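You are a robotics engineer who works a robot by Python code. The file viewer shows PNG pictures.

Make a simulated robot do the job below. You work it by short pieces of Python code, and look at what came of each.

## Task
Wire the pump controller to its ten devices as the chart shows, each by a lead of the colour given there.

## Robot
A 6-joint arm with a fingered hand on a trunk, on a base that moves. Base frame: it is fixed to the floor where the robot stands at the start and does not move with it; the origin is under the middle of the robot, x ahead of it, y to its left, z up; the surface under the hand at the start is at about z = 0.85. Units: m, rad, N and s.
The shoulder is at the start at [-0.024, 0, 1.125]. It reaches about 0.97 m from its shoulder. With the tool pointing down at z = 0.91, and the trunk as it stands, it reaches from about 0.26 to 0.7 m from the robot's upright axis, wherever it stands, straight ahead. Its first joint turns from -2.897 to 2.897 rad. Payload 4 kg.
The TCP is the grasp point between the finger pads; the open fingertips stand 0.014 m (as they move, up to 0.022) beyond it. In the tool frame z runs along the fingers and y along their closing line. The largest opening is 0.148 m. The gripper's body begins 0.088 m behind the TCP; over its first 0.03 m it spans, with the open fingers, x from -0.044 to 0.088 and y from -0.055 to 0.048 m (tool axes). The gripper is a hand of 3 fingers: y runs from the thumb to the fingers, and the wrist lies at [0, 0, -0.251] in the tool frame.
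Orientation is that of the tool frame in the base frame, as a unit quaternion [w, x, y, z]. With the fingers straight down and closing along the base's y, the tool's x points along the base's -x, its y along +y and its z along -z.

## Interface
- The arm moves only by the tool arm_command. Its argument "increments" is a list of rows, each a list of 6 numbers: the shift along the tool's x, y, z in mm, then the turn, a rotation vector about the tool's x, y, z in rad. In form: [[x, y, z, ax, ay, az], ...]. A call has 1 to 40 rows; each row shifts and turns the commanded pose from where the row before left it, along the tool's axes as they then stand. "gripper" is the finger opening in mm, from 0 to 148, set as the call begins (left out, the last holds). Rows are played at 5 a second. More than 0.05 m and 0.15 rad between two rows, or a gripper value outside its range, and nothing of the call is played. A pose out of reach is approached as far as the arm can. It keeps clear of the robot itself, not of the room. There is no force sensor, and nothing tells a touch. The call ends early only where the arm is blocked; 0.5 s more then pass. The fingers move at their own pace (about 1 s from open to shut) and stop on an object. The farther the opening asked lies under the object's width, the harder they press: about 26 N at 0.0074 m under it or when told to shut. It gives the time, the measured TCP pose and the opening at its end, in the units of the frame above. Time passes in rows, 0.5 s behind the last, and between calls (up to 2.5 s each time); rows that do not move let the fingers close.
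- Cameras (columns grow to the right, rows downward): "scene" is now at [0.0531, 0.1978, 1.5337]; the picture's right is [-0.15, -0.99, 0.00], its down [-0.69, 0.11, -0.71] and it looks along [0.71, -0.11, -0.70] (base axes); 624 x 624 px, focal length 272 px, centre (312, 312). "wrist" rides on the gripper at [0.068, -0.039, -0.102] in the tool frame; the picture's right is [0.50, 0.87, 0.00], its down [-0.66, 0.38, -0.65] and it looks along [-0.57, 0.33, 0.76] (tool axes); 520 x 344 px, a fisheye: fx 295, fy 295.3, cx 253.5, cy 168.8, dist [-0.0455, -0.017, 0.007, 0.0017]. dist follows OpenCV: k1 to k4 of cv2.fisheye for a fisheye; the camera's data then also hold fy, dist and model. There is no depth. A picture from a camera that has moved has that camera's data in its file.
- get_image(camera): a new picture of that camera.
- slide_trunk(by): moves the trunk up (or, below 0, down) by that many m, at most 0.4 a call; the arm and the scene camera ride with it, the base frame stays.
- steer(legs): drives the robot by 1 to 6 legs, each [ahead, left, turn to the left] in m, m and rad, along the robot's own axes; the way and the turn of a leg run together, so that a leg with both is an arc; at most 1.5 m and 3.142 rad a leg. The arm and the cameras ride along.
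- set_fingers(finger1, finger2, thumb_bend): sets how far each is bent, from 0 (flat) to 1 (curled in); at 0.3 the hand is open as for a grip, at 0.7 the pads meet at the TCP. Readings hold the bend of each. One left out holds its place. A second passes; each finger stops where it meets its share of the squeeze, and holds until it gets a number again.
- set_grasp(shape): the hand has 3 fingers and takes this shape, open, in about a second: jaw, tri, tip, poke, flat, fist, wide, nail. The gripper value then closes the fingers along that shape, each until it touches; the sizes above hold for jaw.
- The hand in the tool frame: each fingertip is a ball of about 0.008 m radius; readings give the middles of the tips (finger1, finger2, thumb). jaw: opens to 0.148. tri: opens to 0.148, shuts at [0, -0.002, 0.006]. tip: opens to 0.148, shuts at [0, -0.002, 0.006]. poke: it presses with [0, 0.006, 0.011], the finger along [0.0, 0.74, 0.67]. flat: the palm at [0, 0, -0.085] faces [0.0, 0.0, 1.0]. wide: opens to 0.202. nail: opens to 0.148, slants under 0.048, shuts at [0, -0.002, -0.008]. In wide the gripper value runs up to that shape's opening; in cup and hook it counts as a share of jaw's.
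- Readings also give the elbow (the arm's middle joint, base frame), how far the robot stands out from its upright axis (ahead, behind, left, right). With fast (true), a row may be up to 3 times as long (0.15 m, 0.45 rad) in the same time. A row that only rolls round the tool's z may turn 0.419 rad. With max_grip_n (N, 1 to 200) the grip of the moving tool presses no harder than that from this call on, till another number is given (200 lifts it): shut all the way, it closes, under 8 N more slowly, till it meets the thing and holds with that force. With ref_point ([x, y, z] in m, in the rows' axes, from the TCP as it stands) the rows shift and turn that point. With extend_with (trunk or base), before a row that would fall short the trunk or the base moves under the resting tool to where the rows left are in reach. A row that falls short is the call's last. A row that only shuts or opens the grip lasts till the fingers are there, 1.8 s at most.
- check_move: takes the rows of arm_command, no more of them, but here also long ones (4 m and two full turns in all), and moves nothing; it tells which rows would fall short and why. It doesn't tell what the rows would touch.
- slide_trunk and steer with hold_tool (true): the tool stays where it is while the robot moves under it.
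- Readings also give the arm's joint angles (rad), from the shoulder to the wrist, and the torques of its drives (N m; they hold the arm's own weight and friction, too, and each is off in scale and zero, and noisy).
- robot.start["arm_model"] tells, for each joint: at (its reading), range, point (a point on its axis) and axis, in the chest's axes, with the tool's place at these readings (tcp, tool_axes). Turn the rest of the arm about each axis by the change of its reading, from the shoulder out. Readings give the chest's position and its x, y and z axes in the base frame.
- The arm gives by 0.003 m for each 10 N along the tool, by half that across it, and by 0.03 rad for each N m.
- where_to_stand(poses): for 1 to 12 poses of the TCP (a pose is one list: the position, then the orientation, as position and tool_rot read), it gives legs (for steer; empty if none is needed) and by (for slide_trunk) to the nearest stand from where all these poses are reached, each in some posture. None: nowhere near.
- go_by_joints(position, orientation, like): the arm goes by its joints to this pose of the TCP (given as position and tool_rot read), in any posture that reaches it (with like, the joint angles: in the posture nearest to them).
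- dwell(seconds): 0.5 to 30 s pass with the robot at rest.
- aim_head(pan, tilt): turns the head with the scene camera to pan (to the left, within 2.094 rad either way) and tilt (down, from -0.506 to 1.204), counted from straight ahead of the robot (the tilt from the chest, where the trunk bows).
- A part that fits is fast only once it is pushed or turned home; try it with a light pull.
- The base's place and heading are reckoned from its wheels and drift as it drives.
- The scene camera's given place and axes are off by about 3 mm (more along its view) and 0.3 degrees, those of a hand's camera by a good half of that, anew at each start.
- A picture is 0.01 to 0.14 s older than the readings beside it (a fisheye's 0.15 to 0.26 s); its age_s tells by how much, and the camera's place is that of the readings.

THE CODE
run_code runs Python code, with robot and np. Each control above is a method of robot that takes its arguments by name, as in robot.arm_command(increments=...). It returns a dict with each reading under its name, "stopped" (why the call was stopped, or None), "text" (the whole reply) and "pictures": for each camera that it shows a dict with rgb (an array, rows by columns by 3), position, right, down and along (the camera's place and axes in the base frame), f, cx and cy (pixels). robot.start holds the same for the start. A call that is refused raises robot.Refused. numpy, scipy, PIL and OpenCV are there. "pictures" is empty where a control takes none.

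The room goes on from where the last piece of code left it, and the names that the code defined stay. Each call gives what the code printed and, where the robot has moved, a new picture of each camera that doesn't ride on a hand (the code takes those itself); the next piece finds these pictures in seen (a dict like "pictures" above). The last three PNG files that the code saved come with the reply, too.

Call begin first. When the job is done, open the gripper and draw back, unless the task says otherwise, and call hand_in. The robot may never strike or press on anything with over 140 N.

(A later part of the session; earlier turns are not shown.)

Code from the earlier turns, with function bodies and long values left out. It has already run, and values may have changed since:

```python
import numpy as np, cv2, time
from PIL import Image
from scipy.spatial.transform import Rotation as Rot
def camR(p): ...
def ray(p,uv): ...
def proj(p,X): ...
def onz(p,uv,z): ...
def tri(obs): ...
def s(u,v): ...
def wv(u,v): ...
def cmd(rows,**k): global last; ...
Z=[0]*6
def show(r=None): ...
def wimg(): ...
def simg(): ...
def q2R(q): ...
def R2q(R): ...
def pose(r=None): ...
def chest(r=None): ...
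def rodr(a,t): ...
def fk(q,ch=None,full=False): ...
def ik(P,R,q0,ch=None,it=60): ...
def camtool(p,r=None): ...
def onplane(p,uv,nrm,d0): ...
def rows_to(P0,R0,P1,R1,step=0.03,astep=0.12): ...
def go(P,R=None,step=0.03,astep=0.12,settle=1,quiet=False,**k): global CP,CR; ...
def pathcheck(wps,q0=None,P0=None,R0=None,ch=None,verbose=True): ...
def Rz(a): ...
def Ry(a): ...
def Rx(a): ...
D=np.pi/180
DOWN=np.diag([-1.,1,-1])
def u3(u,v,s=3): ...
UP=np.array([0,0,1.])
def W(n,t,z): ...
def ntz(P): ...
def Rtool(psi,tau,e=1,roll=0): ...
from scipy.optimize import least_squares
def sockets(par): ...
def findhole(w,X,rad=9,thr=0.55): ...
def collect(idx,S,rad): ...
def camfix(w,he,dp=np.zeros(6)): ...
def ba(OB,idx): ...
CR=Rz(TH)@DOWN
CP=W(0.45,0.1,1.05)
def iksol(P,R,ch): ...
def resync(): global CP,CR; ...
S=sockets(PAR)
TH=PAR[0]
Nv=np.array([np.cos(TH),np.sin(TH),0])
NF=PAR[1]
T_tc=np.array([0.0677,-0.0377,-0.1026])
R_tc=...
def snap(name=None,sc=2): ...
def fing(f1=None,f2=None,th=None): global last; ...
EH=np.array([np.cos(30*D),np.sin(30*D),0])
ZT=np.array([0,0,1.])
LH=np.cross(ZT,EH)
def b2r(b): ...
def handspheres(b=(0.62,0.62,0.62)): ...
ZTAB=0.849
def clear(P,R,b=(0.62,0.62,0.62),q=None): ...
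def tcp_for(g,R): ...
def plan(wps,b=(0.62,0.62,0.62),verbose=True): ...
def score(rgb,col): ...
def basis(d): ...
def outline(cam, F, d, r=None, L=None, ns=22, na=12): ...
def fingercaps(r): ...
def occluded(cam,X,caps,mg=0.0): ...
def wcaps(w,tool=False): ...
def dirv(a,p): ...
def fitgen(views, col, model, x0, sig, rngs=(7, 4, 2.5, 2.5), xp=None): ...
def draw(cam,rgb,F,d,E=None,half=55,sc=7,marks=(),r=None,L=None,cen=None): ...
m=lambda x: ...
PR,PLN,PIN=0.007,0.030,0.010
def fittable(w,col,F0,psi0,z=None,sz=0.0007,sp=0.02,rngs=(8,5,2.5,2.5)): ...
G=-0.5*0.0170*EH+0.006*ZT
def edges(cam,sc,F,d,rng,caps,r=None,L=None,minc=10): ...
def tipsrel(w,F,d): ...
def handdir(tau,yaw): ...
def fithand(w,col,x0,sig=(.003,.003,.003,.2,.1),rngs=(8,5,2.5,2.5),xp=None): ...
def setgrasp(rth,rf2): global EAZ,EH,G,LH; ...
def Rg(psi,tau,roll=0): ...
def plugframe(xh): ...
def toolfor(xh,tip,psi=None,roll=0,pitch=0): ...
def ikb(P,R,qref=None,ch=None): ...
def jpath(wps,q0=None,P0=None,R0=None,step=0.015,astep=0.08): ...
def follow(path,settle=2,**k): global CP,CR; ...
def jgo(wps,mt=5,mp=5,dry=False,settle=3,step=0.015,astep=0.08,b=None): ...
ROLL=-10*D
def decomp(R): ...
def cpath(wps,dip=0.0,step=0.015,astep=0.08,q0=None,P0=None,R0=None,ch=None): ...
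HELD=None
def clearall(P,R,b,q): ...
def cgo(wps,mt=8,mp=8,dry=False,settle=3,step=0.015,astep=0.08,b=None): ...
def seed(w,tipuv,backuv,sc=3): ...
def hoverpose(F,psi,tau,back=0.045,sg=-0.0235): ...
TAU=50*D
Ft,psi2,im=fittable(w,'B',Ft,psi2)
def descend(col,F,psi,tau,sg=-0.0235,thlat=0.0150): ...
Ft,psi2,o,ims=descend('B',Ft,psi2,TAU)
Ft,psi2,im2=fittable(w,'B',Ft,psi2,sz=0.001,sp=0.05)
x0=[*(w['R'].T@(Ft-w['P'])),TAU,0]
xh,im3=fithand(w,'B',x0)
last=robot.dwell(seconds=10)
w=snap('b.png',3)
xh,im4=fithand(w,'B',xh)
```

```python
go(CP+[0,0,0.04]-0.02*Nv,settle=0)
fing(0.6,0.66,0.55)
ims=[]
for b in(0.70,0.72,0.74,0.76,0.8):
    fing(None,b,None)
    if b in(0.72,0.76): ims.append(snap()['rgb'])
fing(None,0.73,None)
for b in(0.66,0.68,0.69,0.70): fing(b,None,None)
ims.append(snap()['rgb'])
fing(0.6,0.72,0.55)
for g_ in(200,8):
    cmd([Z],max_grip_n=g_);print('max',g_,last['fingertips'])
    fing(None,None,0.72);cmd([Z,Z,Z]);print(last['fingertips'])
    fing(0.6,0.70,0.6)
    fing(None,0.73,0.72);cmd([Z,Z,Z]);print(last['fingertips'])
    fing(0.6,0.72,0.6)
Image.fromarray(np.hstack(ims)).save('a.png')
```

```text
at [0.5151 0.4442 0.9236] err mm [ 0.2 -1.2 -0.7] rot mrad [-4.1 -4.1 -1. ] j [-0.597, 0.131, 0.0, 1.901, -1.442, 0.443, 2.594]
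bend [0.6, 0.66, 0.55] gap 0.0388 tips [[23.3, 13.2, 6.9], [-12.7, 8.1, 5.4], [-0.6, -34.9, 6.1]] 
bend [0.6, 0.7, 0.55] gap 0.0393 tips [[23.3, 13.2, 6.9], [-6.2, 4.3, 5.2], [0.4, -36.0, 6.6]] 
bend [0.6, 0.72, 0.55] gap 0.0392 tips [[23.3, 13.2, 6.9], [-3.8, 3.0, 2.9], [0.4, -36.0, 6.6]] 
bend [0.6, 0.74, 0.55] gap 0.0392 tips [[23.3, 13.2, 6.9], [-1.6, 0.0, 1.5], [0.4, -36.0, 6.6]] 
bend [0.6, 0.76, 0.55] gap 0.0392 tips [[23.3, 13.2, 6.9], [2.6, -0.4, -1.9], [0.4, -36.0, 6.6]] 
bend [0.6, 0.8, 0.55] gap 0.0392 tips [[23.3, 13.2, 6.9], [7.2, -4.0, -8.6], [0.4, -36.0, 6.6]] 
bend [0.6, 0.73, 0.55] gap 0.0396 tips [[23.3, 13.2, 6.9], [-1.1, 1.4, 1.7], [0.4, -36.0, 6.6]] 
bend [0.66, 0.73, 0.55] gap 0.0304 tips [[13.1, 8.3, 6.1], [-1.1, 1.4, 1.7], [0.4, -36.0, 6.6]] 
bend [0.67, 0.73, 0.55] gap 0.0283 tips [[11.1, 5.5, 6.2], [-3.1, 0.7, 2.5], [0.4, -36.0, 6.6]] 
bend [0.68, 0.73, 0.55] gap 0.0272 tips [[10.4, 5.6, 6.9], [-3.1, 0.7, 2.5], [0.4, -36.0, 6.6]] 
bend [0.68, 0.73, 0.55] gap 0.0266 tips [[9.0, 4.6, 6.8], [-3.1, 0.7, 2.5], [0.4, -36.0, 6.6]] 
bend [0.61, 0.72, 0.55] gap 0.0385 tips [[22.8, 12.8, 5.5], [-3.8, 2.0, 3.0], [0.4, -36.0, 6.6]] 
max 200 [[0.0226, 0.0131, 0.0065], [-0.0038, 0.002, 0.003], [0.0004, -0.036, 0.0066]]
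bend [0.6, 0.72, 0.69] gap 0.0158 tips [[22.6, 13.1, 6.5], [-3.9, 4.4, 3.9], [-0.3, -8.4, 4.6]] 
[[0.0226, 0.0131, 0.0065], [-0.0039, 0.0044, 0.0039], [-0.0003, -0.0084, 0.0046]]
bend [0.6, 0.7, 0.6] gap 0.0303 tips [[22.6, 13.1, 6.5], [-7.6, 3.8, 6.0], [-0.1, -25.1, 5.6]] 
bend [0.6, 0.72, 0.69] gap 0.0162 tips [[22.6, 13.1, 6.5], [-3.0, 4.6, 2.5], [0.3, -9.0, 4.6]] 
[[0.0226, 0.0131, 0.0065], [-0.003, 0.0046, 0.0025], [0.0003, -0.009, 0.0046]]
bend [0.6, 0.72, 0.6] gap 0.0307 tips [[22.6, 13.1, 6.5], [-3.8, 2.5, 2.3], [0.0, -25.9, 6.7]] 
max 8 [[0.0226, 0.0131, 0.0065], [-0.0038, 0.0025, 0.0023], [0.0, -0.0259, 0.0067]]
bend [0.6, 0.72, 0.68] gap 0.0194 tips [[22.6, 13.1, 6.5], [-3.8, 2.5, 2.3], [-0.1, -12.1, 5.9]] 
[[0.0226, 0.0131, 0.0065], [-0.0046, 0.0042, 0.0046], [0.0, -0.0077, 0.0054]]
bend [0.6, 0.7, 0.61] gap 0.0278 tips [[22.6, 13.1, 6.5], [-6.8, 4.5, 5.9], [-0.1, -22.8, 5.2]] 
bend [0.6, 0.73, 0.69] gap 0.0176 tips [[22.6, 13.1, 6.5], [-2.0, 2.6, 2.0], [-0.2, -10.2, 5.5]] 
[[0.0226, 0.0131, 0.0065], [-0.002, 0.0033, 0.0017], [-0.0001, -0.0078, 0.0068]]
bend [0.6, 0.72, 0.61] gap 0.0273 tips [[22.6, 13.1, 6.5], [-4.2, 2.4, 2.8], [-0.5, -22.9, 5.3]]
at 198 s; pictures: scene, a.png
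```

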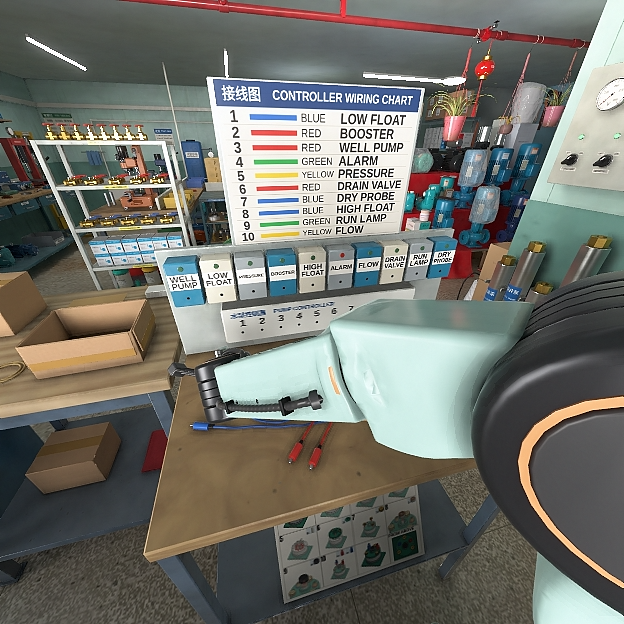

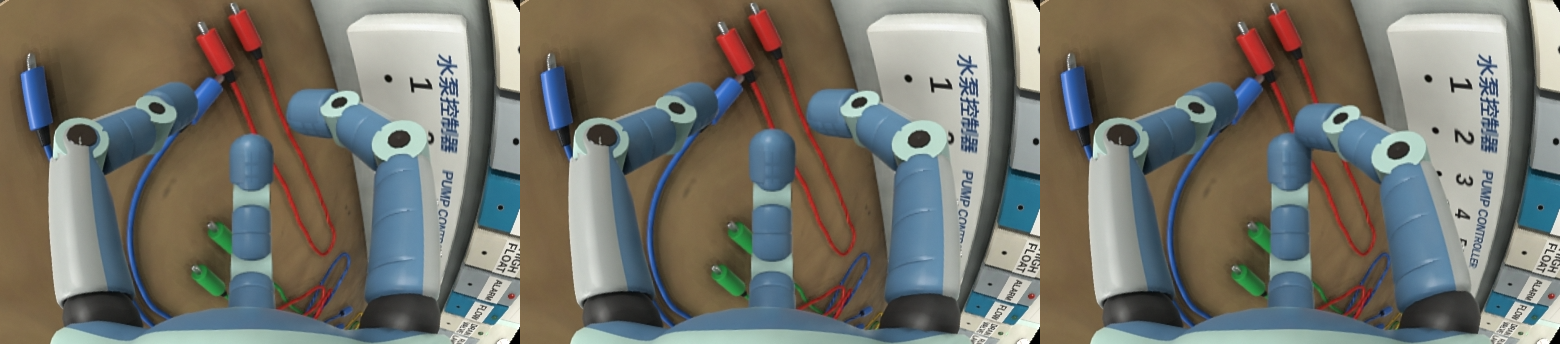

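```python
def setgrasp3(th,f2):
    global EH,LH,ZP,G,RGF
    th=np.array(th,float);f2=np.array(f2,float);v=f2-th;LH=v/np.linalg.norm(v);ZP=ZT-(ZT@LH)*LH;ZP/=np.linalg.norm(ZP);EH=np.cross(LH,ZP);G=(th+f2)/2
    RGF=np.array([EH,LH,ZP]).T;print('EH',EH,'LH',LH,'G',G)
def Rg(psi,tau,roll=0): return Rtool(psi,tau,1,roll)@RGF.T
def handdir(tau,yaw): return np.cos(yaw)*(np.cos(tau)*EH+np.sin(tau)*ZP)+np.sin(yaw)*LH
setgrasp3([0,-0.023,0.006],[-0.0038,0.0023,0.003])
def descend(col,F,psi,tau,sg=-0.023,f2lat=-0.0150):
    R=Rg(psi,tau);ims=[]
    def want(F,psi,h):
        d=dirv(psi,0);return F+sg*d+f2lat*np.cross(UP,d)+h*UP
    f2=np.array(last['fingertips'][1])
    cgo([(want(F,psi,0.02)-R@f2,R)],mt=3,settle=0,step=0.012)
    go(CP-[0,0,0.009],settle=2,step=0.005,quiet=True)
    w=snap();F,psi,im=fittable(w,col,F,psi);o=tipsrel(w,F,dirv(psi,0));ims.append(im)
    d=dirv(psi,0);lat=np.cross(UP,d);g=CP+CR@G
    R=Rg(psi,tau);g=g+d*(sg-o[1:,0].mean())+lat*(f2lat-o[1,1])
    go(g-R@G,R,settle=0,quiet=True)
    go(CP-[0,0,o[1:,2].min()-0.0012],step=0.003,settle=2,quiet=True)
    w=snap();F,psi,im=fittable(w,col,F,psi);o=tipsrel(w,F,dirv(psi,0));ims.append(im);print(last['joint torques'])
    return F,psi,o,ims
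fing(0.62,0.72,0.57)
w=snap('b.png',3)
TAU=45*D
Ft,psi2,im=fittable(w,'B',Ft+[0,0.003,0],psi2,rngs=(12,8,5,2.5,2.5));Image.fromarray(im).save('a.png')
```

```text
EH [0.9889 0.1485 0.    ] LH [-0.1475  0.9822 -0.1165] G [-0.0019 -0.0103  0.0045]
bend [0.62, 0.72, 0.55] gap 0.0343 tips [[20.5, 11.1, 5.8], [-4.2, 2.4, 2.8], [-0.1, -33.7, 5.1]] 
fit F [0.553  0.4653 0.8557] psi 25.8 pitch -0.1 n 36 36 mad 0.13
at 199 s; pictures: scene, b.png, a.png
```

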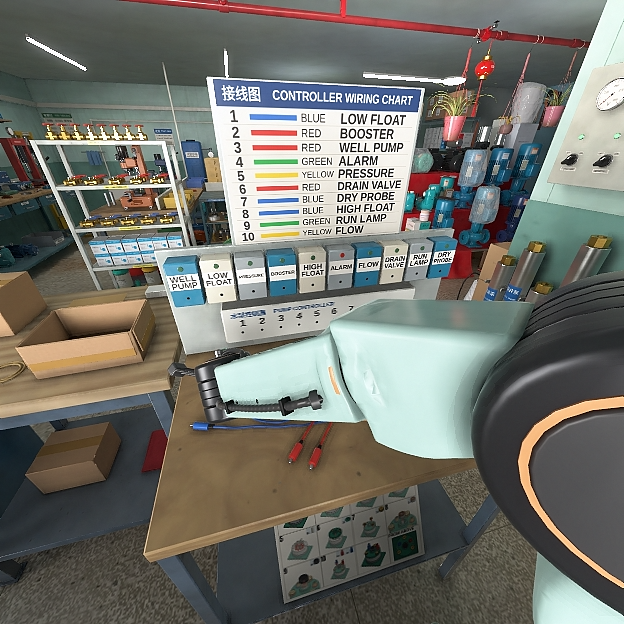

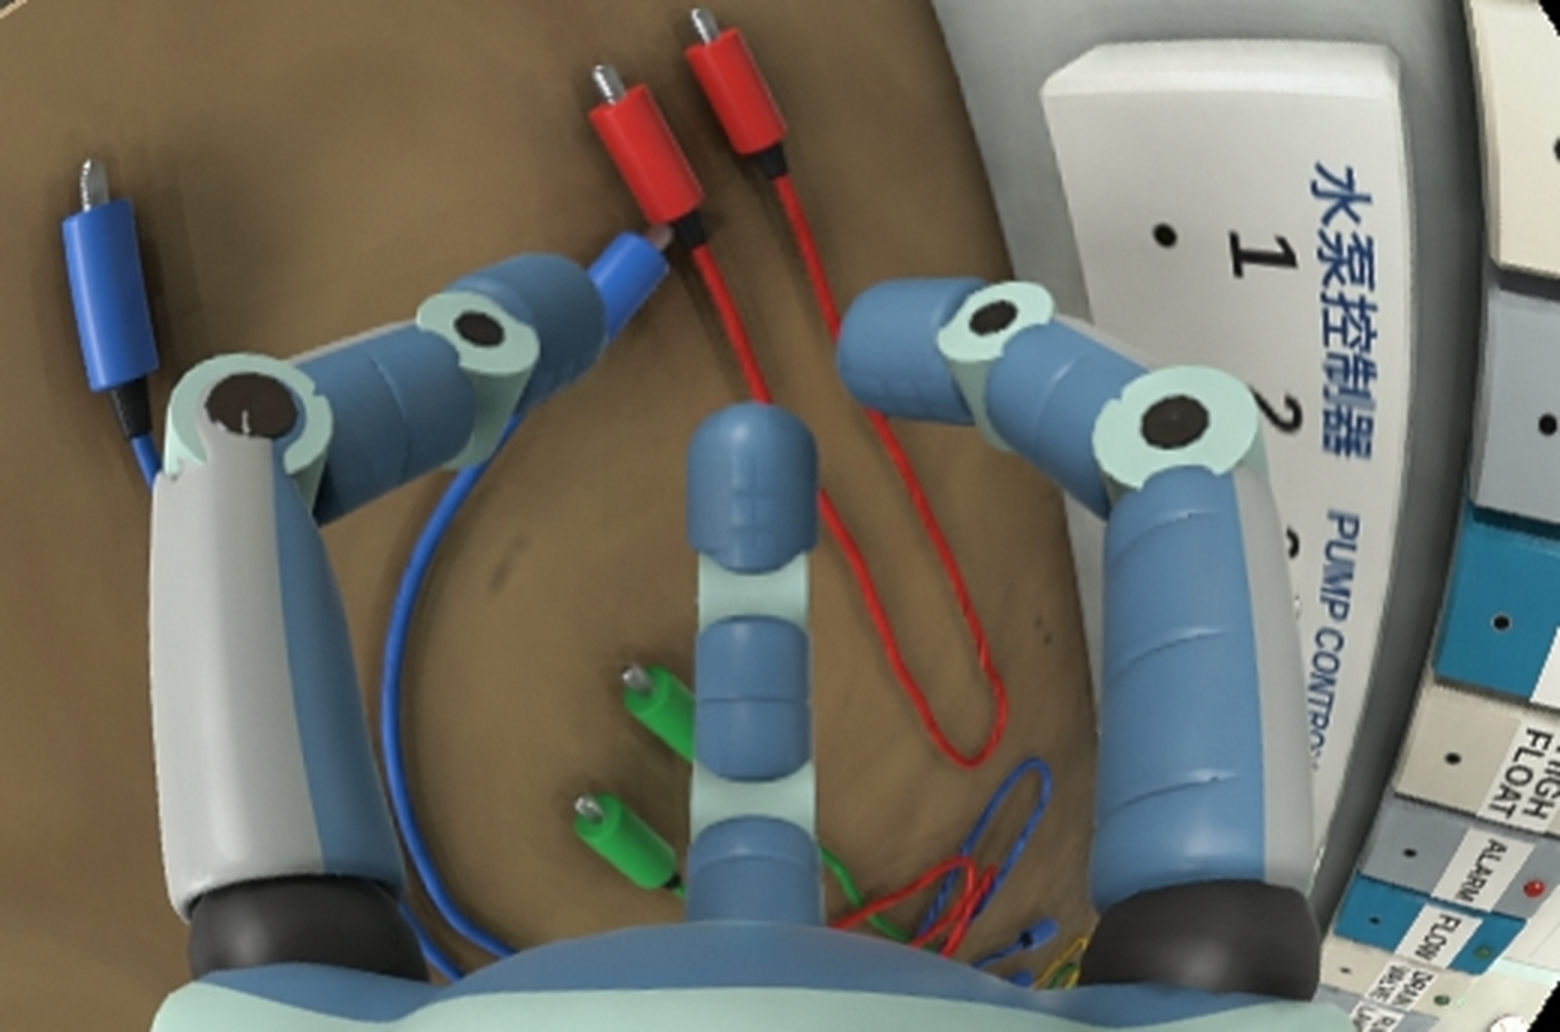

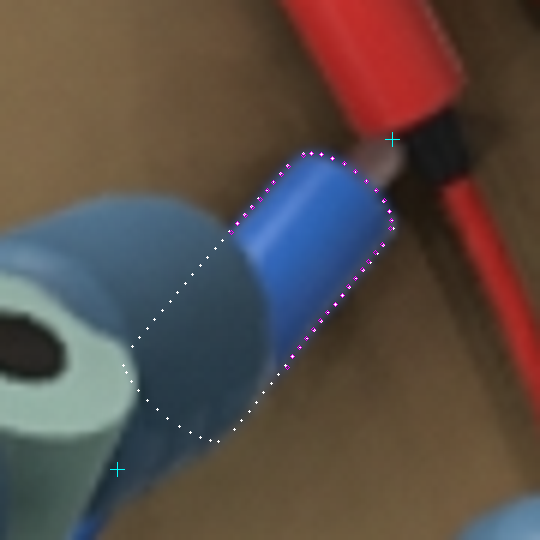

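```python
cmd([Z],max_grip_n=12)
fing(None,None,0.585)
Ft,psi2,o,ims=descend('B',Ft,psi2,TAU)
fing(None,None,0.68);cmd([Z,Z]);print(last['fingertips'])
w=snap();Ft,psi2,im2=fittable(w,'B',Ft,psi2,sz=0.001,sp=0.05);tipsrel(w,Ft,dirv(psi2,0))
x0=[*(w['R'].T@(Ft-w['P'])),TAU,0]
go(CP+[0,0,0.012],step=0.004,settle=2)
w=snap();xh,im3=fithand(w,'B',x0);print(last['fingertips'])
last=robot.dwell(seconds=10)
w=snap('b.png',3);xh,im4=fithand(w,'B',xh);print(last['fingertips'])
Image.fromarray(np.hstack([cv2.resize(i,(400,400)) for i in [ims[1],im2,im3,im4]])).save('a.png')
```

```text
bend [0.62, 0.72, 0.57] gap 0.0308 tips [[20.5, 11.1, 5.8], [-4.2, 2.4, 2.8], [0.4, -29.5, 5.7]] 
cgo True 9 rows dip 0.25 err 0.0000 jump 0.25 table 14.7 dip panel 91.1 dip j6 0.10..0.41 qend [-0.42  0.2   0.    1.85 -0.65  0.1   2.11]
at ntz [0.616  0.327  0.8793] err [ 0.4 -1.3 -1.3] [-3.6  3.1 -3.2] j [-0.421, 0.202, 0.0, 1.854, -0.648, 0.105, 2.114]
fit F [0.5523 0.4644 0.8553] psi 26.5 pitch 0.5 n 49 44 mad 0.06
tips rel plug (along,left,up) f1,f2,th [[-2.4, -19.5, 25.0], [-23.1, -14.7, 9.4], [-23.4, 17.7, 9.9]]
fit F [0.5537 0.4645 0.8552] psi 26.5 pitch 0.4 n 48 41 mad 0.08
tips rel plug (along,left,up) f1,f2,th [[-3.3, -20.0, 19.3], [-23.0, -14.2, 4.6], [-25.3, 16.5, 4.0]]
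[-3.01, -12.71, 0.17, -3.3, 0.3, 0.23, 0.06]
bend [0.62, 0.72, 0.62] gap 0.0281 tips [[20.5, 11.1, 5.8], [-3.9, 2.4, 4.1], [0.2, -27.8, 8.0]] 
[[0.0205, 0.0111, 0.0058], [-0.0034, 0.002, 0.0028], [0.0002, -0.0278, 0.008]]
fit F [0.5532 0.4644 0.8548] psi 26.2 pitch 2.0 n 46 46 mad 0.08
tips rel plug (along,left,up) f1,f2,th [[-5.2, -18.6, 20.9], [-25.4, -13.5, 5.9], [-25.0, 17.0, 4.3]]
at [0.539  0.4427 0.8731] err mm [ 0.5 -1.6 -2.3] rot mrad [-1.6  2.2 -3.2] j [-0.414, 0.211, 0.0, 1.861, -0.635, 0.087, 2.093]
hand F [ 6.  -8.5 29.7] tip [13.7 -6.9 35.8] tau 37.7 yaw -2.0 n 41 39 mad 0.09 sd [0.7 0.3 1.2 2.3 0.6]
  tips rel [[-0.3, -19.9, 27.7], [-21.7, -14.1, 14.1], [-20.8, 13.3, 14.3]]
[[0.0205, 0.0111, 0.0058], [-0.0039, 0.0021, 0.004], [0.0003, -0.0248, 0.007]]
hand F [ 5.6 -8.3 30.6] tip [13.  -6.7 37. ] tau 40.3 yaw -1.7 n 42 42 mad 0.08 sd [0.7 0.2 1.  2.5 0.6]
  tips rel [[-1.7, -19.7, 28.7], [-22.5, -14.1, 14.0], [-21.8, 13.3, 14.3]]
[[0.0205, 0.0111, 0.0058], [-0.0039, 0.0021, 0.004], [0.0003, -0.0248, 0.007]]
at 218 s; pictures: scene, b.png, a.png
```

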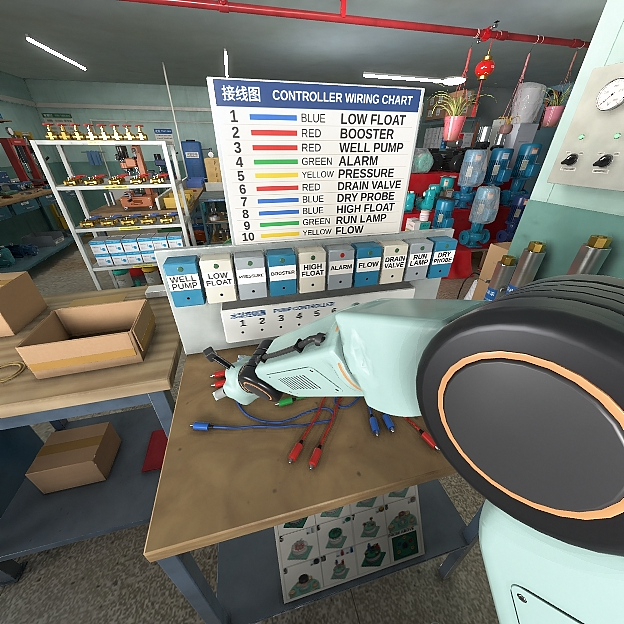

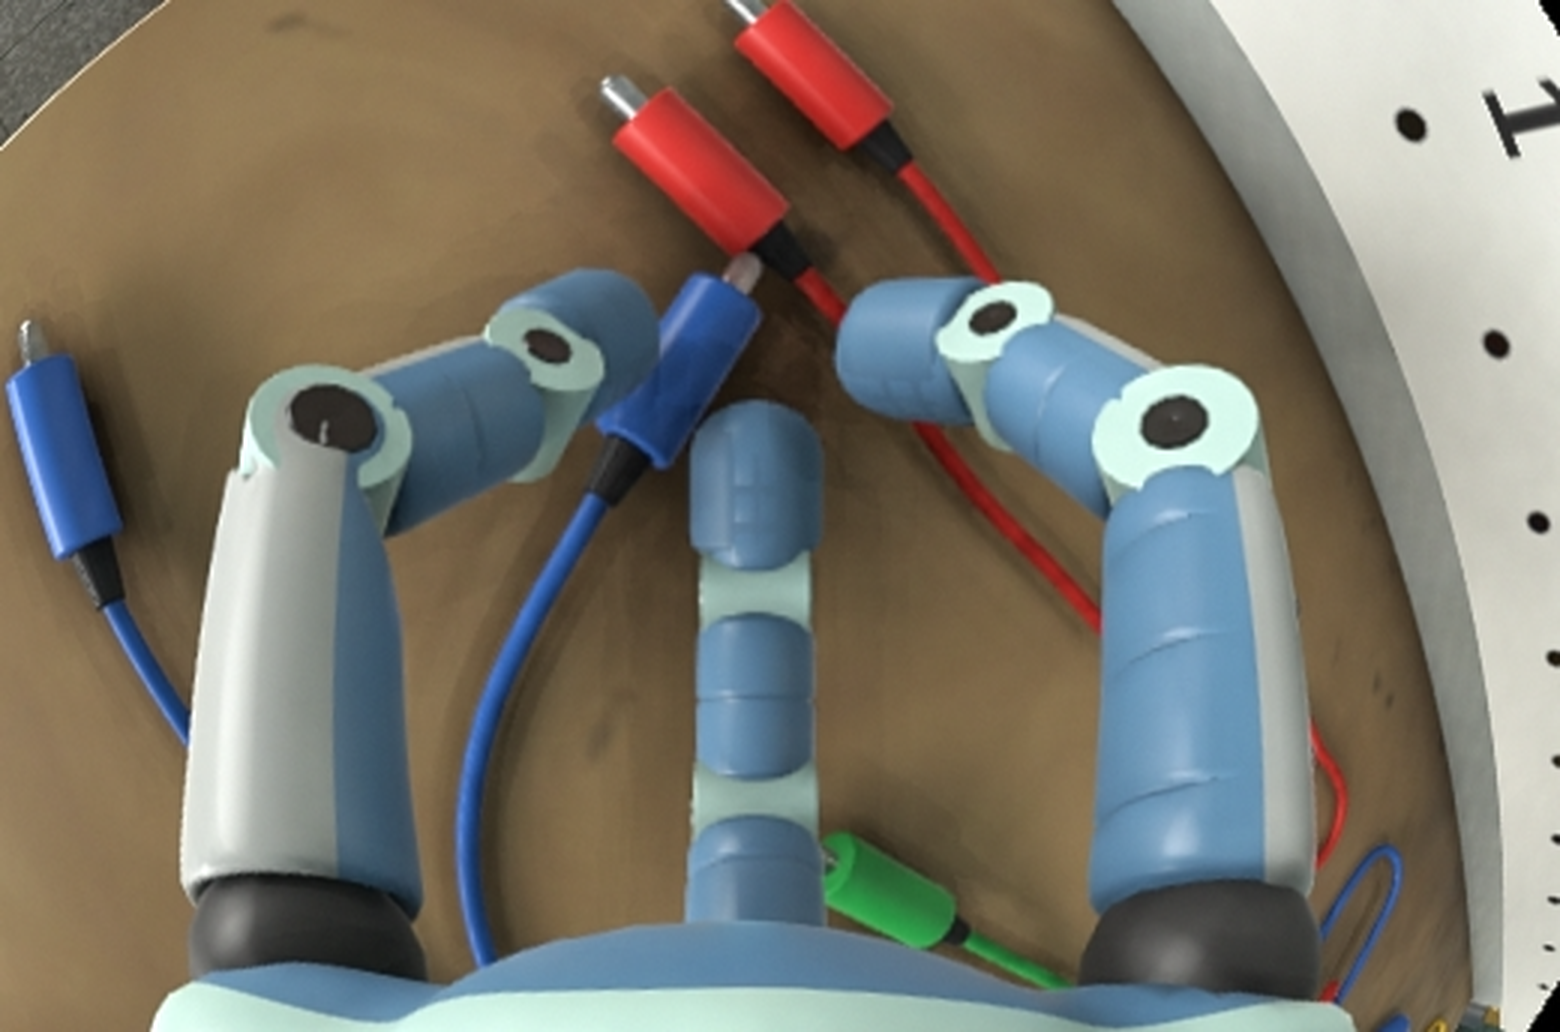

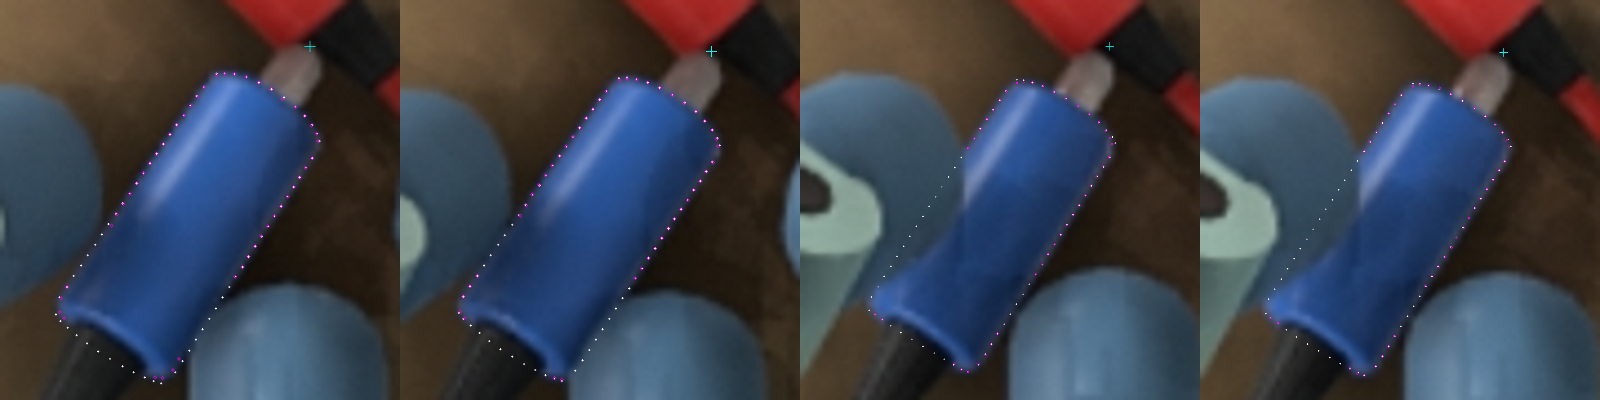

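```python
fing(None,None,0.59);cmd([Z],max_grip_n=15)
w=snap();Ft,psi2,im=fittable(w,'B',Ft,psi2);o=tipsrel(w,Ft,dirv(psi2,0));print(last['joint torques'])
for dz in(0.005,0.002,0.0015,0.001):
    go(CP-[0,0,dz],step=0.003,settle=1,quiet=True)
    w=snap();Ft,psi2,im=fittable(w,'B',Ft,psi2);o=tipsrel(w,Ft,dirv(psi2,0));print('  cmd z %.4f'%CP[2],'fk z %.4f'%fk(np.array(last['joint angles']))[0][2],last['joint torques'],last['fingertips'][1:])
```

```text
bend [0.62, 0.72, 0.59] gap 0.0288 tips [[20.5, 11.1, 5.8], [-3.9, 2.1, 4.0], [0.5, -27.8, 6.1]] 
fit F [0.5545 0.4636 0.8555] psi 27.1 pitch 0.3 n 43 39 mad 0.08
tips rel plug (along,left,up) f1,f2,th [[-3.0, -19.7, 28.0], [-22.7, -14.4, 11.8], [-23.4, 15.8, 12.7]]
[-1.89, -17.1, 0.61, -7.14, 0.1, -0.63, 0.02]
fit F [0.5536 0.4639 0.8554] psi 26.7 pitch 0.3 n 43 38 mad 0.12
tips rel plug (along,left,up) f1,f2,th [[-2.4, -19.9, 23.8], [-22.2, -14.8, 7.6], [-23.1, 15.5, 8.5]]
  cmd z 0.8704 fk z 0.8682 [-1.63, -17.14, 0.63, -6.98, 0.03, -0.73, 0.08] [[-0.0039, 0.0021, 0.004], [0.0005, -0.0278, 0.0061]]
fit F [0.5537 0.4654 0.8553] psi 26.8 pitch 0.3 n 43 38 mad 0.13
tips rel plug (along,left,up) f1,f2,th [[-2.4, -19.9, 22.3], [-22.2, -14.7, 6.1], [-23.1, 15.5, 7.1]]
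  cmd z 0.8684 fk z 0.8655 [-1.69, -17.16, 0.43, -7.1, -0.03, -0.73, 0.05] [[-0.0039, 0.0021, 0.004], [0.0005, -0.0278, 0.0061]]
fit F [0.5541 0.4655 0.8552] psi 27.3 pitch 0.4 n 43 38 mad 0.10
tips rel plug (along,left,up) f1,f2,th [[-2.9, -20.0, 20.3], [-22.6, -14.6, 4.1], [-23.1, 15.6, 5.0]]
  cmd z 0.8669 fk z 0.8646 [-2.09, -16.96, 0.37, -6.87, 0.0, -0.67, 0.08] [[-0.0039, 0.0021, 0.004], [0.0005, -0.0278, 0.0061]]
fit F [0.553  0.4654 0.8554] psi 27.7 pitch 0.3 n 44 40 mad 0.06
tips rel plug (along,left,up) f1,f2,th [[-4.4, -19.4, 19.9], [-25.1, -12.9, 4.8], [-24.5, 16.4, 4.7]]
  cmd z 0.8659 fk z 0.8638 [-2.26, -16.7, 0.65, -6.92, 0.13, -0.53, 0.06] [[-0.0037, 0.001, 0.0027], [0.0005, -0.0278, 0.0061]]
at 222 s; pictures: scene
```

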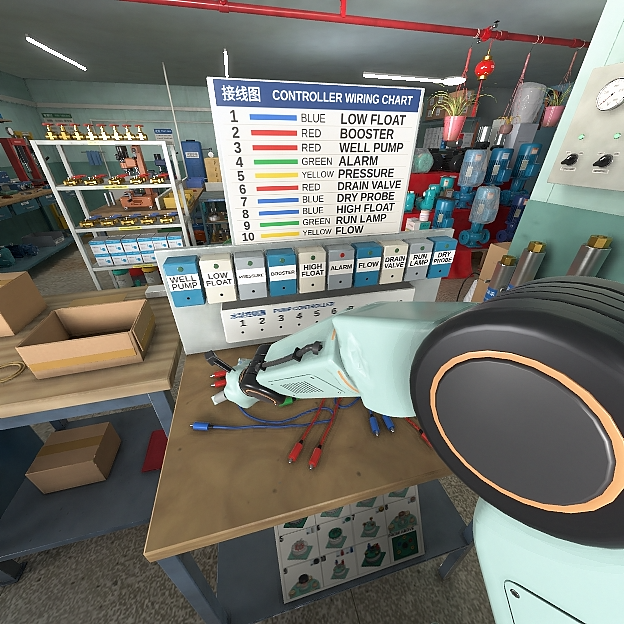

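```python
fing(None,None,0.68);cmd([Z,Z]);print(last['fingertips'],last['joint torques'])
w=snap();Ft,psi2,im2=fittable(w,'B',Ft,psi2,sz=0.001,sp=0.05);tipsrel(w,Ft,dirv(psi2,0))
x0=[*(w['R'].T@(Ft-w['P'])),TAU,0]
go(CP+[0,0,0.012],step=0.004,settle=2)
w=snap();xh,im3=fithand(w,'B',x0);print(last['fingertips'])
last=robot.dwell(seconds=10)
w=snap('b.png',3);xh,im4=fithand(w,'B',xh);print(last['fingertips'])
Image.fromarray(np.hstack([cv2.resize(i,(400,400)) for i in [im,im2,im3,im4]])).save('a.png')
```

```text
bend [0.62, 0.71, 0.68] gap 0.018 tips [[20.5, 11.1, 5.8], [-5.1, 7.7, 4.4], [0.1, -14.9, 7.1]] 
[[0.0205, 0.0111, 0.0058], [-0.0049, 0.0111, 0.0043], [-0.0004, -0.012, 0.0045]] [-1.08, -15.33, 0.39, -6.04, 0.02, -0.08, 0.05]
fit F [0.5591 0.458  0.8558] psi 32.7 pitch 0.9 n 24 24 mad 0.08
tips rel plug (along,left,up) f1,f2,th [[-7.3, -9.5, 19.9], [-26.2, -11.3, 3.0], [-24.7, 12.0, 5.5]]
at [0.5385 0.4436 0.8754] err mm [-0.  -0.7 -2.5] rot mrad [-1.4  1.5 -2.6] j [-0.414, 0.208, 0.0, 1.857, -0.592, 0.093, 2.049]
hand F [11.   2.6 25.5] tip [18.2  3.4 32.4] tau 43.6 yaw -6.3 n 28 28 mad 0.08 sd [0.8 0.4 1.5 4.4 1.8]
  tips rel [[-6.2, -8.6, 20.9], [-24.3, -11.6, 3.2], [-23.5, 10.5, 7.2]]
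[[0.0205, 0.0111, 0.0058], [-0.005, 0.0123, 0.0059], [-0.0001, -0.0096, 0.0045]]
hand F [10.8  2.7 26.2] tip [18.1  3.4 33. ] tau 42.7 yaw -7.0 n 30 30 mad 0.10 sd [0.8 0.4 1.5 4.3 1.7]
  tips rel [[-6.3, -8.5, 21.6], [-24.7, -11.2, 4.2], [-23.6, 10.9, 8.2]]
[[0.0205, 0.0111, 0.0058], [-0.005, 0.0123, 0.0059], [-0.0001, -0.0096, 0.0045]]
at 235 s; pictures: scene, b.png, a.png
```

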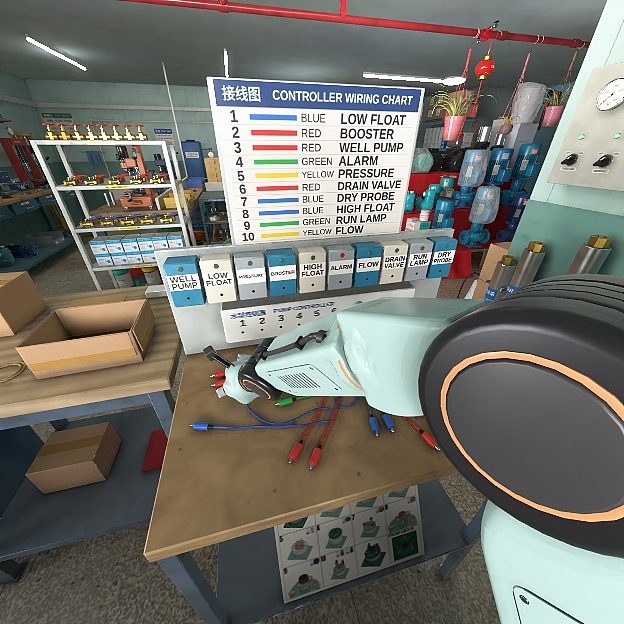

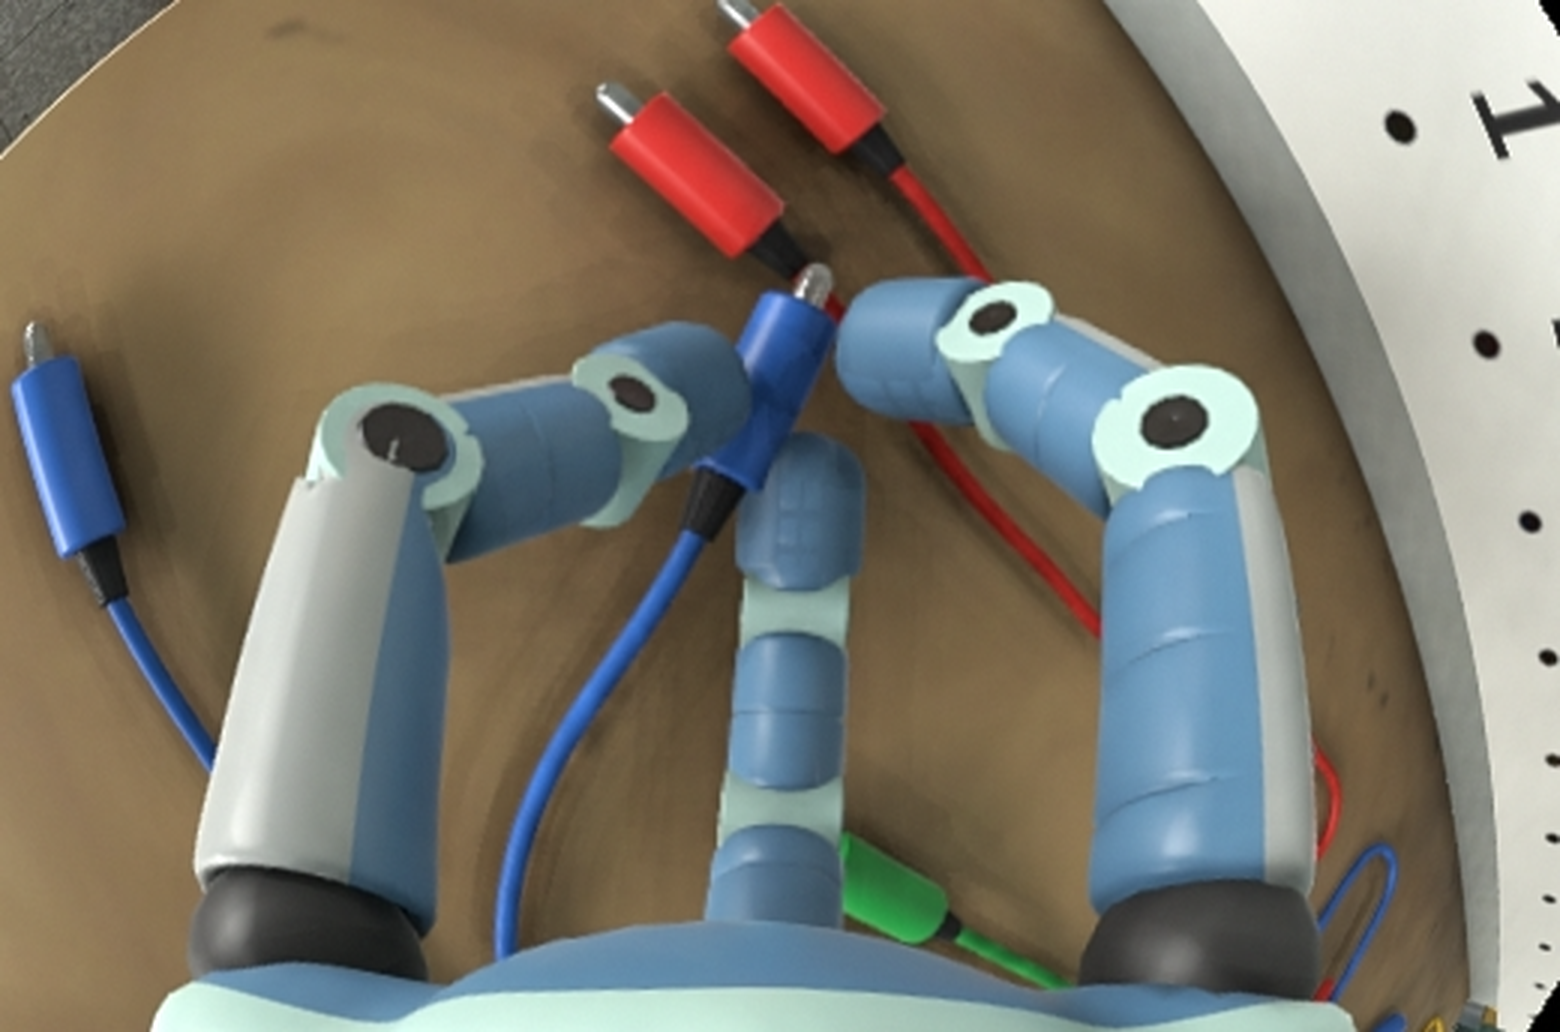

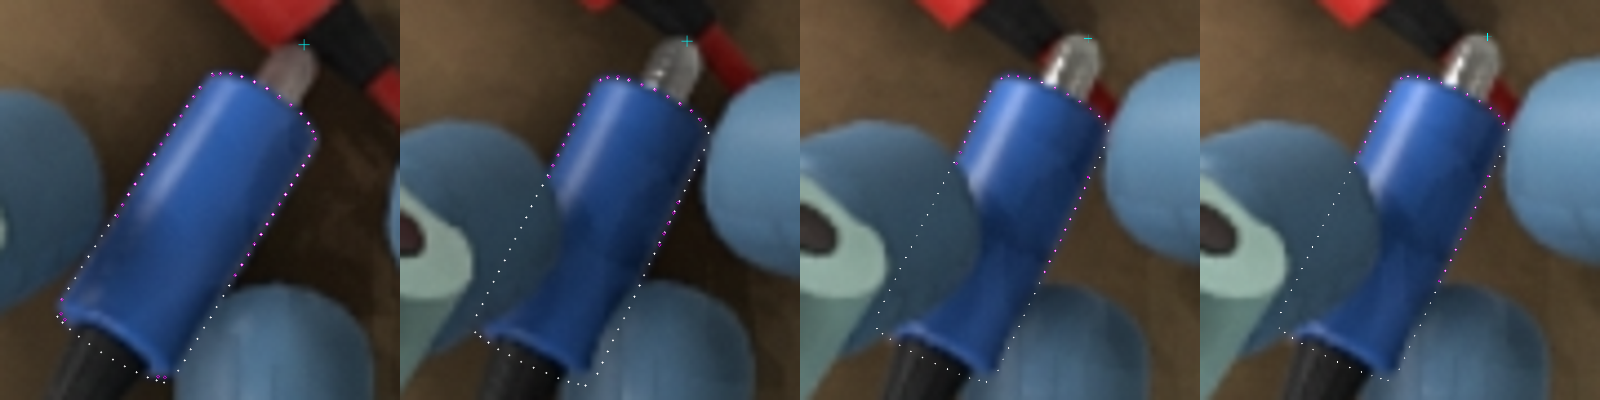

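```python
HELD=xh
def rollopts(xh,k,rolls=(-30,-20,-10,0,10,20,30)):
    o=[]
    for roll in rolls:
        P,R=toolfor(xh,S[k]+0.01*Nv,roll=roll*D);q,e=ikb(P,R);q2,e2=ikb(*toolfor(xh,S[k]-0.03*Nv,roll=roll*D));o.append('%d: j5 %.2f j6 %.2f/%.2f j7 %.2f e%.3f'%(roll,q[4],q[5],q2[5],q[6],e))
    print(k,'\n   '.join(o))
rollopts(xh,0)
ROLL=-10*D
print(clear(*toolfor(xh,S[0]+0.01*Nv,roll=ROLL),(0.665,0.7,0.68)))
go(CP+[0,0,0.03],step=0.01,settle=0)
cgo([toolfor(xh,S[0]-0.03*Nv,roll=ROLL)],step=0.01);show()
w=snap('b.png',3);xh,im=fithand(w,'B',xh);Image.fromarray(im).save('a.png')
```

```text
0 -30: j5 -1.06 j6 0.99/0.99 j7 2.33 e0.000
   -20: j5 -0.94 j6 0.86/0.85 j7 2.36 e0.000
   -10: j5 -0.81 j6 0.71/0.69 j7 2.36 e0.000
   0: j5 -0.63 j6 0.57/0.53 j7 2.31 e0.000
   10: j5 -0.37 j6 0.42/0.38 j7 2.17 e0.000
   20: j5 0.07 j6 0.31/0.24 j7 1.85 e0.000
   30: j5 0.76 j6 0.28/0.22 j7 1.27 e0.000
(np.float64(80.9), 'dip', np.float64(2.9), 'dip')
at [0.5365 0.4421 0.9062] err mm [-2.  -2.2 -1.7] rot mrad [-2.6  1.9 -5.7] j [-0.419, 0.162, 0.0, 1.827, -0.349, 0.162, 1.806]
cgo True 8 rows dip 0 err 0.0000 jump 0.19 table 44.1 dip panel 30.0 plug j6 0.23..0.69 qend [-0.53  0.31  0.    1.47 -0.89  0.69  2.48]
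at ntz [0.6713 0.3024 0.943 ] err [ 0.5 -2.3 -2.2] [-0.8 -5.3  1.6] j [-0.525, 0.304, 0.0, 1.487, -0.908, 0.682, 2.494]
t 238.2 pos [0.5976, 0.43, 0.943] q [0.04, 0.914, 0.159, 0.371] gap 0.0137 bend [0.62, 0.68, 0.68] 
 tips [[0.0205, 0.0111, 0.0058], [-0.0059, 0.0129, 0.0062], [-0.0006, -0.0088, 0.0033]] 
 j [-0.525, 0.304, 0.0, 1.487, -0.908, 0.682, 2.494] tq [-2.42, -19.13, 0.45, -7.51, -0.44, -0.36, 0.08]
hand F [10.   3.2 27.3] tip [17.2  3.9 34.2] tau 43.3 yaw -6.6 n 30 29 mad 0.06 sd [0.8 0.4 1.5 4.2 1.7]
  tips rel [[-6.7, -8.0, 22.9], [-25.3, -11.5, 4.4], [-25.0, 10.4, 9.8]]
at 238 s; pictures: scene, b.png, a.png
```

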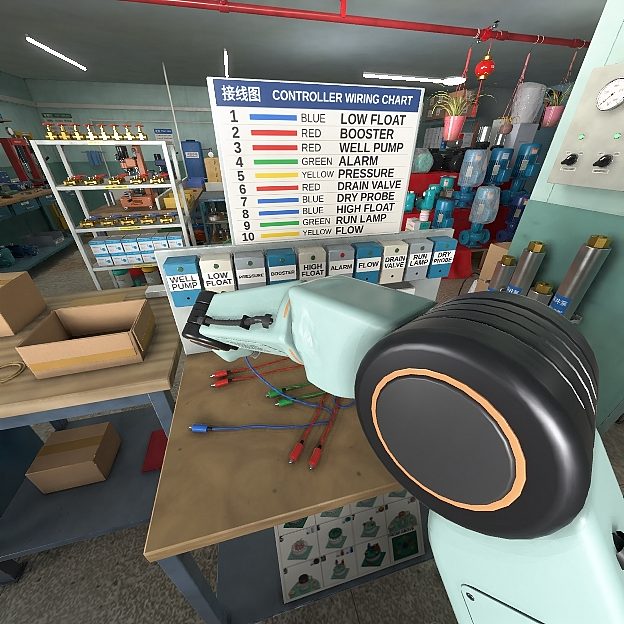

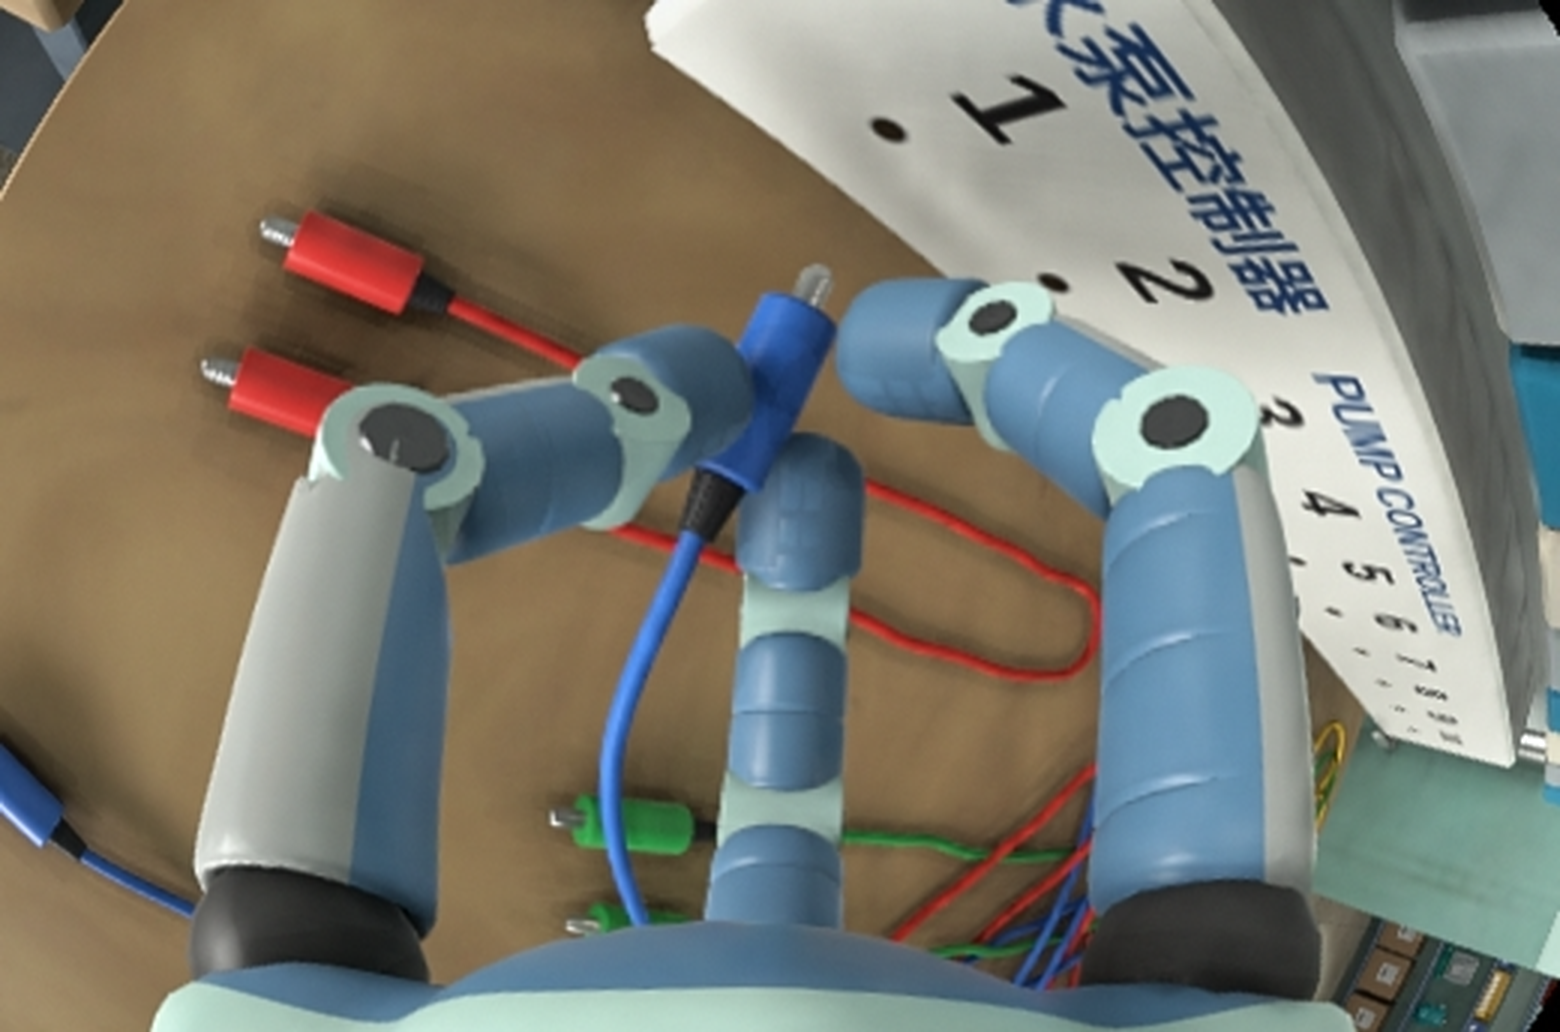

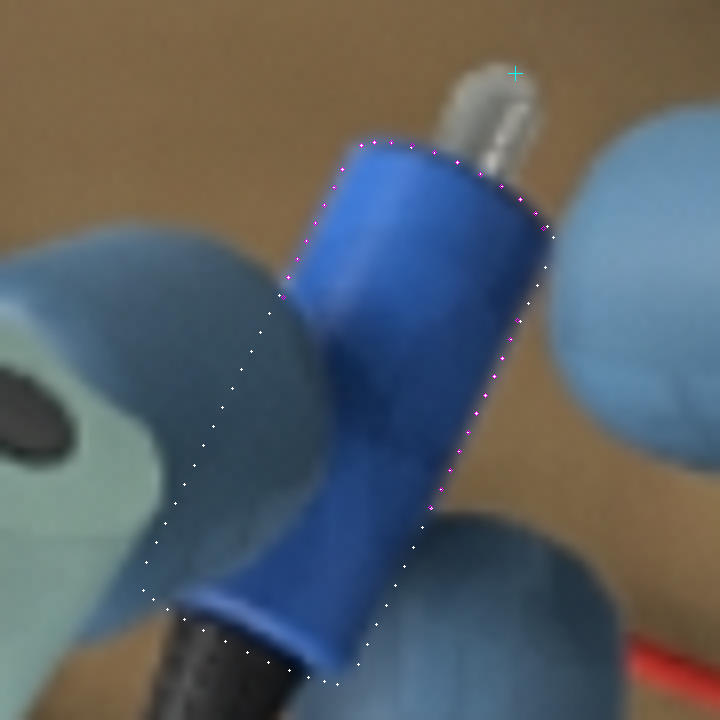

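```python
USED=set()
def locate(w,xh=None,rad=7,verbose=True):
    caps=wcaps(w)
    if xh is not None:
        d=handdir(xh[3],xh[4]);F=xh[:3];T=lambda v:w['P']+w['R']@v
        caps=caps+[(T(F-0.004*d),T(F-0.04*d),0.007),(T(F),T(F+(PIN-0.0026)*d),0.0015)]
    occ=occluded(w,S,caps,0.002);ob=[]
    for k in range(20):
        v=S[k]-w['position'];dist=np.linalg.norm(v)
        if occ[k] or k in USED or dist>0.3 or v@camR(w)[:,2]<0.03 or v@Nv/dist<0.17: continue
        b=findhole(w,S[k],rad)
        if b: ob.append((k,b[1]))
    if not ob: print('no holes');return w,[]
    ks=[o[0] for o in ob];uv=np.array([o[1] for o in ob])
    res=lambda x:np.r_[x[:3]/0.001,x[3:]/0.001,((proj(camfix(w,np.zeros(6),x),S[ks])-uv)/0.25).ravel()]
    so=least_squares(res,np.zeros(6),loss='soft_l1',x_scale=0.001);c=camfix(w,np.zeros(6),so.x);c['R']=camR(c)@R_tc.T;c['P']=c['position']-c['R']@T_tc
    if verbose: print('holes',ks,'shift',np.round(ntz(so.x[:3])*1000,1),'res',np.round(np.abs(so.fun[6:]*0.25).max(),2))
    return c,ks
def tiptool(xh): return xh[:3]+PIN*handdir(xh[3],xh[4])
def tiperr(c,xh,k):
    e=ntz(c['P']+c['R']@tiptool(xh)-S[k]);d=ntz(c['R']@handdir(xh[3],xh[4]))
    print('tip-socket (n,t,z) mm',np.round(e*1000,1),'axis yaw %.1f pitch %.1f'%(np.arctan2(d[1],d[0])/D,np.arcsin(d[2])/D));return e
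def drawh(c,xh,k,E=None):
    F=c['P']+c['R']@xh[:3];d=c['R']@handdir(xh[3],xh[4]);return draw(c,c['rgb'],F,d,E,40,8,marks=[S[k]],cen=proj(c,F))
xprior=np.array([11.3,2.4,25.0,43.6*D,-6.3*D])*[.001,.001,.001,1,1]
xh,im=fithand(w,'B',xh,sig=(.0015,.0015,.0015,.07,.07),xp=xprior);HELD=xh
c,ks=locate(w,xh);e=tiperr(c,xh,0)
ims=[]
for gap in(0.010,0.003):
    go(CP-W(*e)-gap*Nv,settle=3,step=0.006,quiet=True)
    w=snap('b.png',3);xh,im=fithand(w,'B',xh,sig=(.0015,.0015,.0015,.07,.07),xp=xprior);c,ks=locate(w,xh);e=tiperr(c,xh,0);ims.append(drawh(c,xh,0));print(last['joint torques'])
Image.fromarray(np.hstack(ims)).save('a.png')
```

```text
hand F [10.7  2.8 25.6] tip [17.9  3.6 32.5] tau 42.8 yaw -6.0 n 29 28 mad 0.09 sd [0.6 0.3 1.1 2.9 1.3]
  tips rel [[-5.8, -8.5, 21.3], [-24.5, -12.1, 3.0], [-24.4, 9.7, 8.3]]
holes [0, 1] shift [-0.  -0.1  0.5] res 0.08
tip-socket (n,t,z) mm [-30.4  -1.2  -0.6] axis yaw -0.9 pitch 0.2
hand F [10.7  2.8 25.6] tip [18.   3.6 32.4] tau 42.7 yaw -6.0 n 29 28 mad 0.07 sd [0.6 0.3 1.1 2.9 1.3]
  tips rel [[-5.7, -8.5, 21.3], [-24.5, -12.1, 3.0], [-24.4, 9.7, 8.4]]
holes [0] shift [ 0.1  0.6 -0.2] res 0.02
tip-socket (n,t,z) mm [-9.3 -0.2 -1.6] axis yaw -0.8 pitch 0.5
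[-2.34, -20.13, 0.4, -7.62, -0.43, -0.4, 0.06]
hand F [10.6  2.8 25.5] tip [17.8  3.7 32.4] tau 43.3 yaw -5.7 n 28 28 mad 0.07 sd [0.6 0.3 1.1 2.9 1.3]
  tips rel [[-5.7, -8.5, 21.2], [-24.3, -12.3, 2.7], [-24.4, 9.6, 8.1]]
holes [0] shift [ 0.2 -0.2  0.2] res 0.01
tip-socket (n,t,z) mm [-3.9  0.7  1.9] axis yaw -1.2 pitch -0.2
[-2.29, -20.35, 0.36, -8.11, -0.37, -0.4, 0.08]
at 243 s; pictures: scene, b.png, a.png
```

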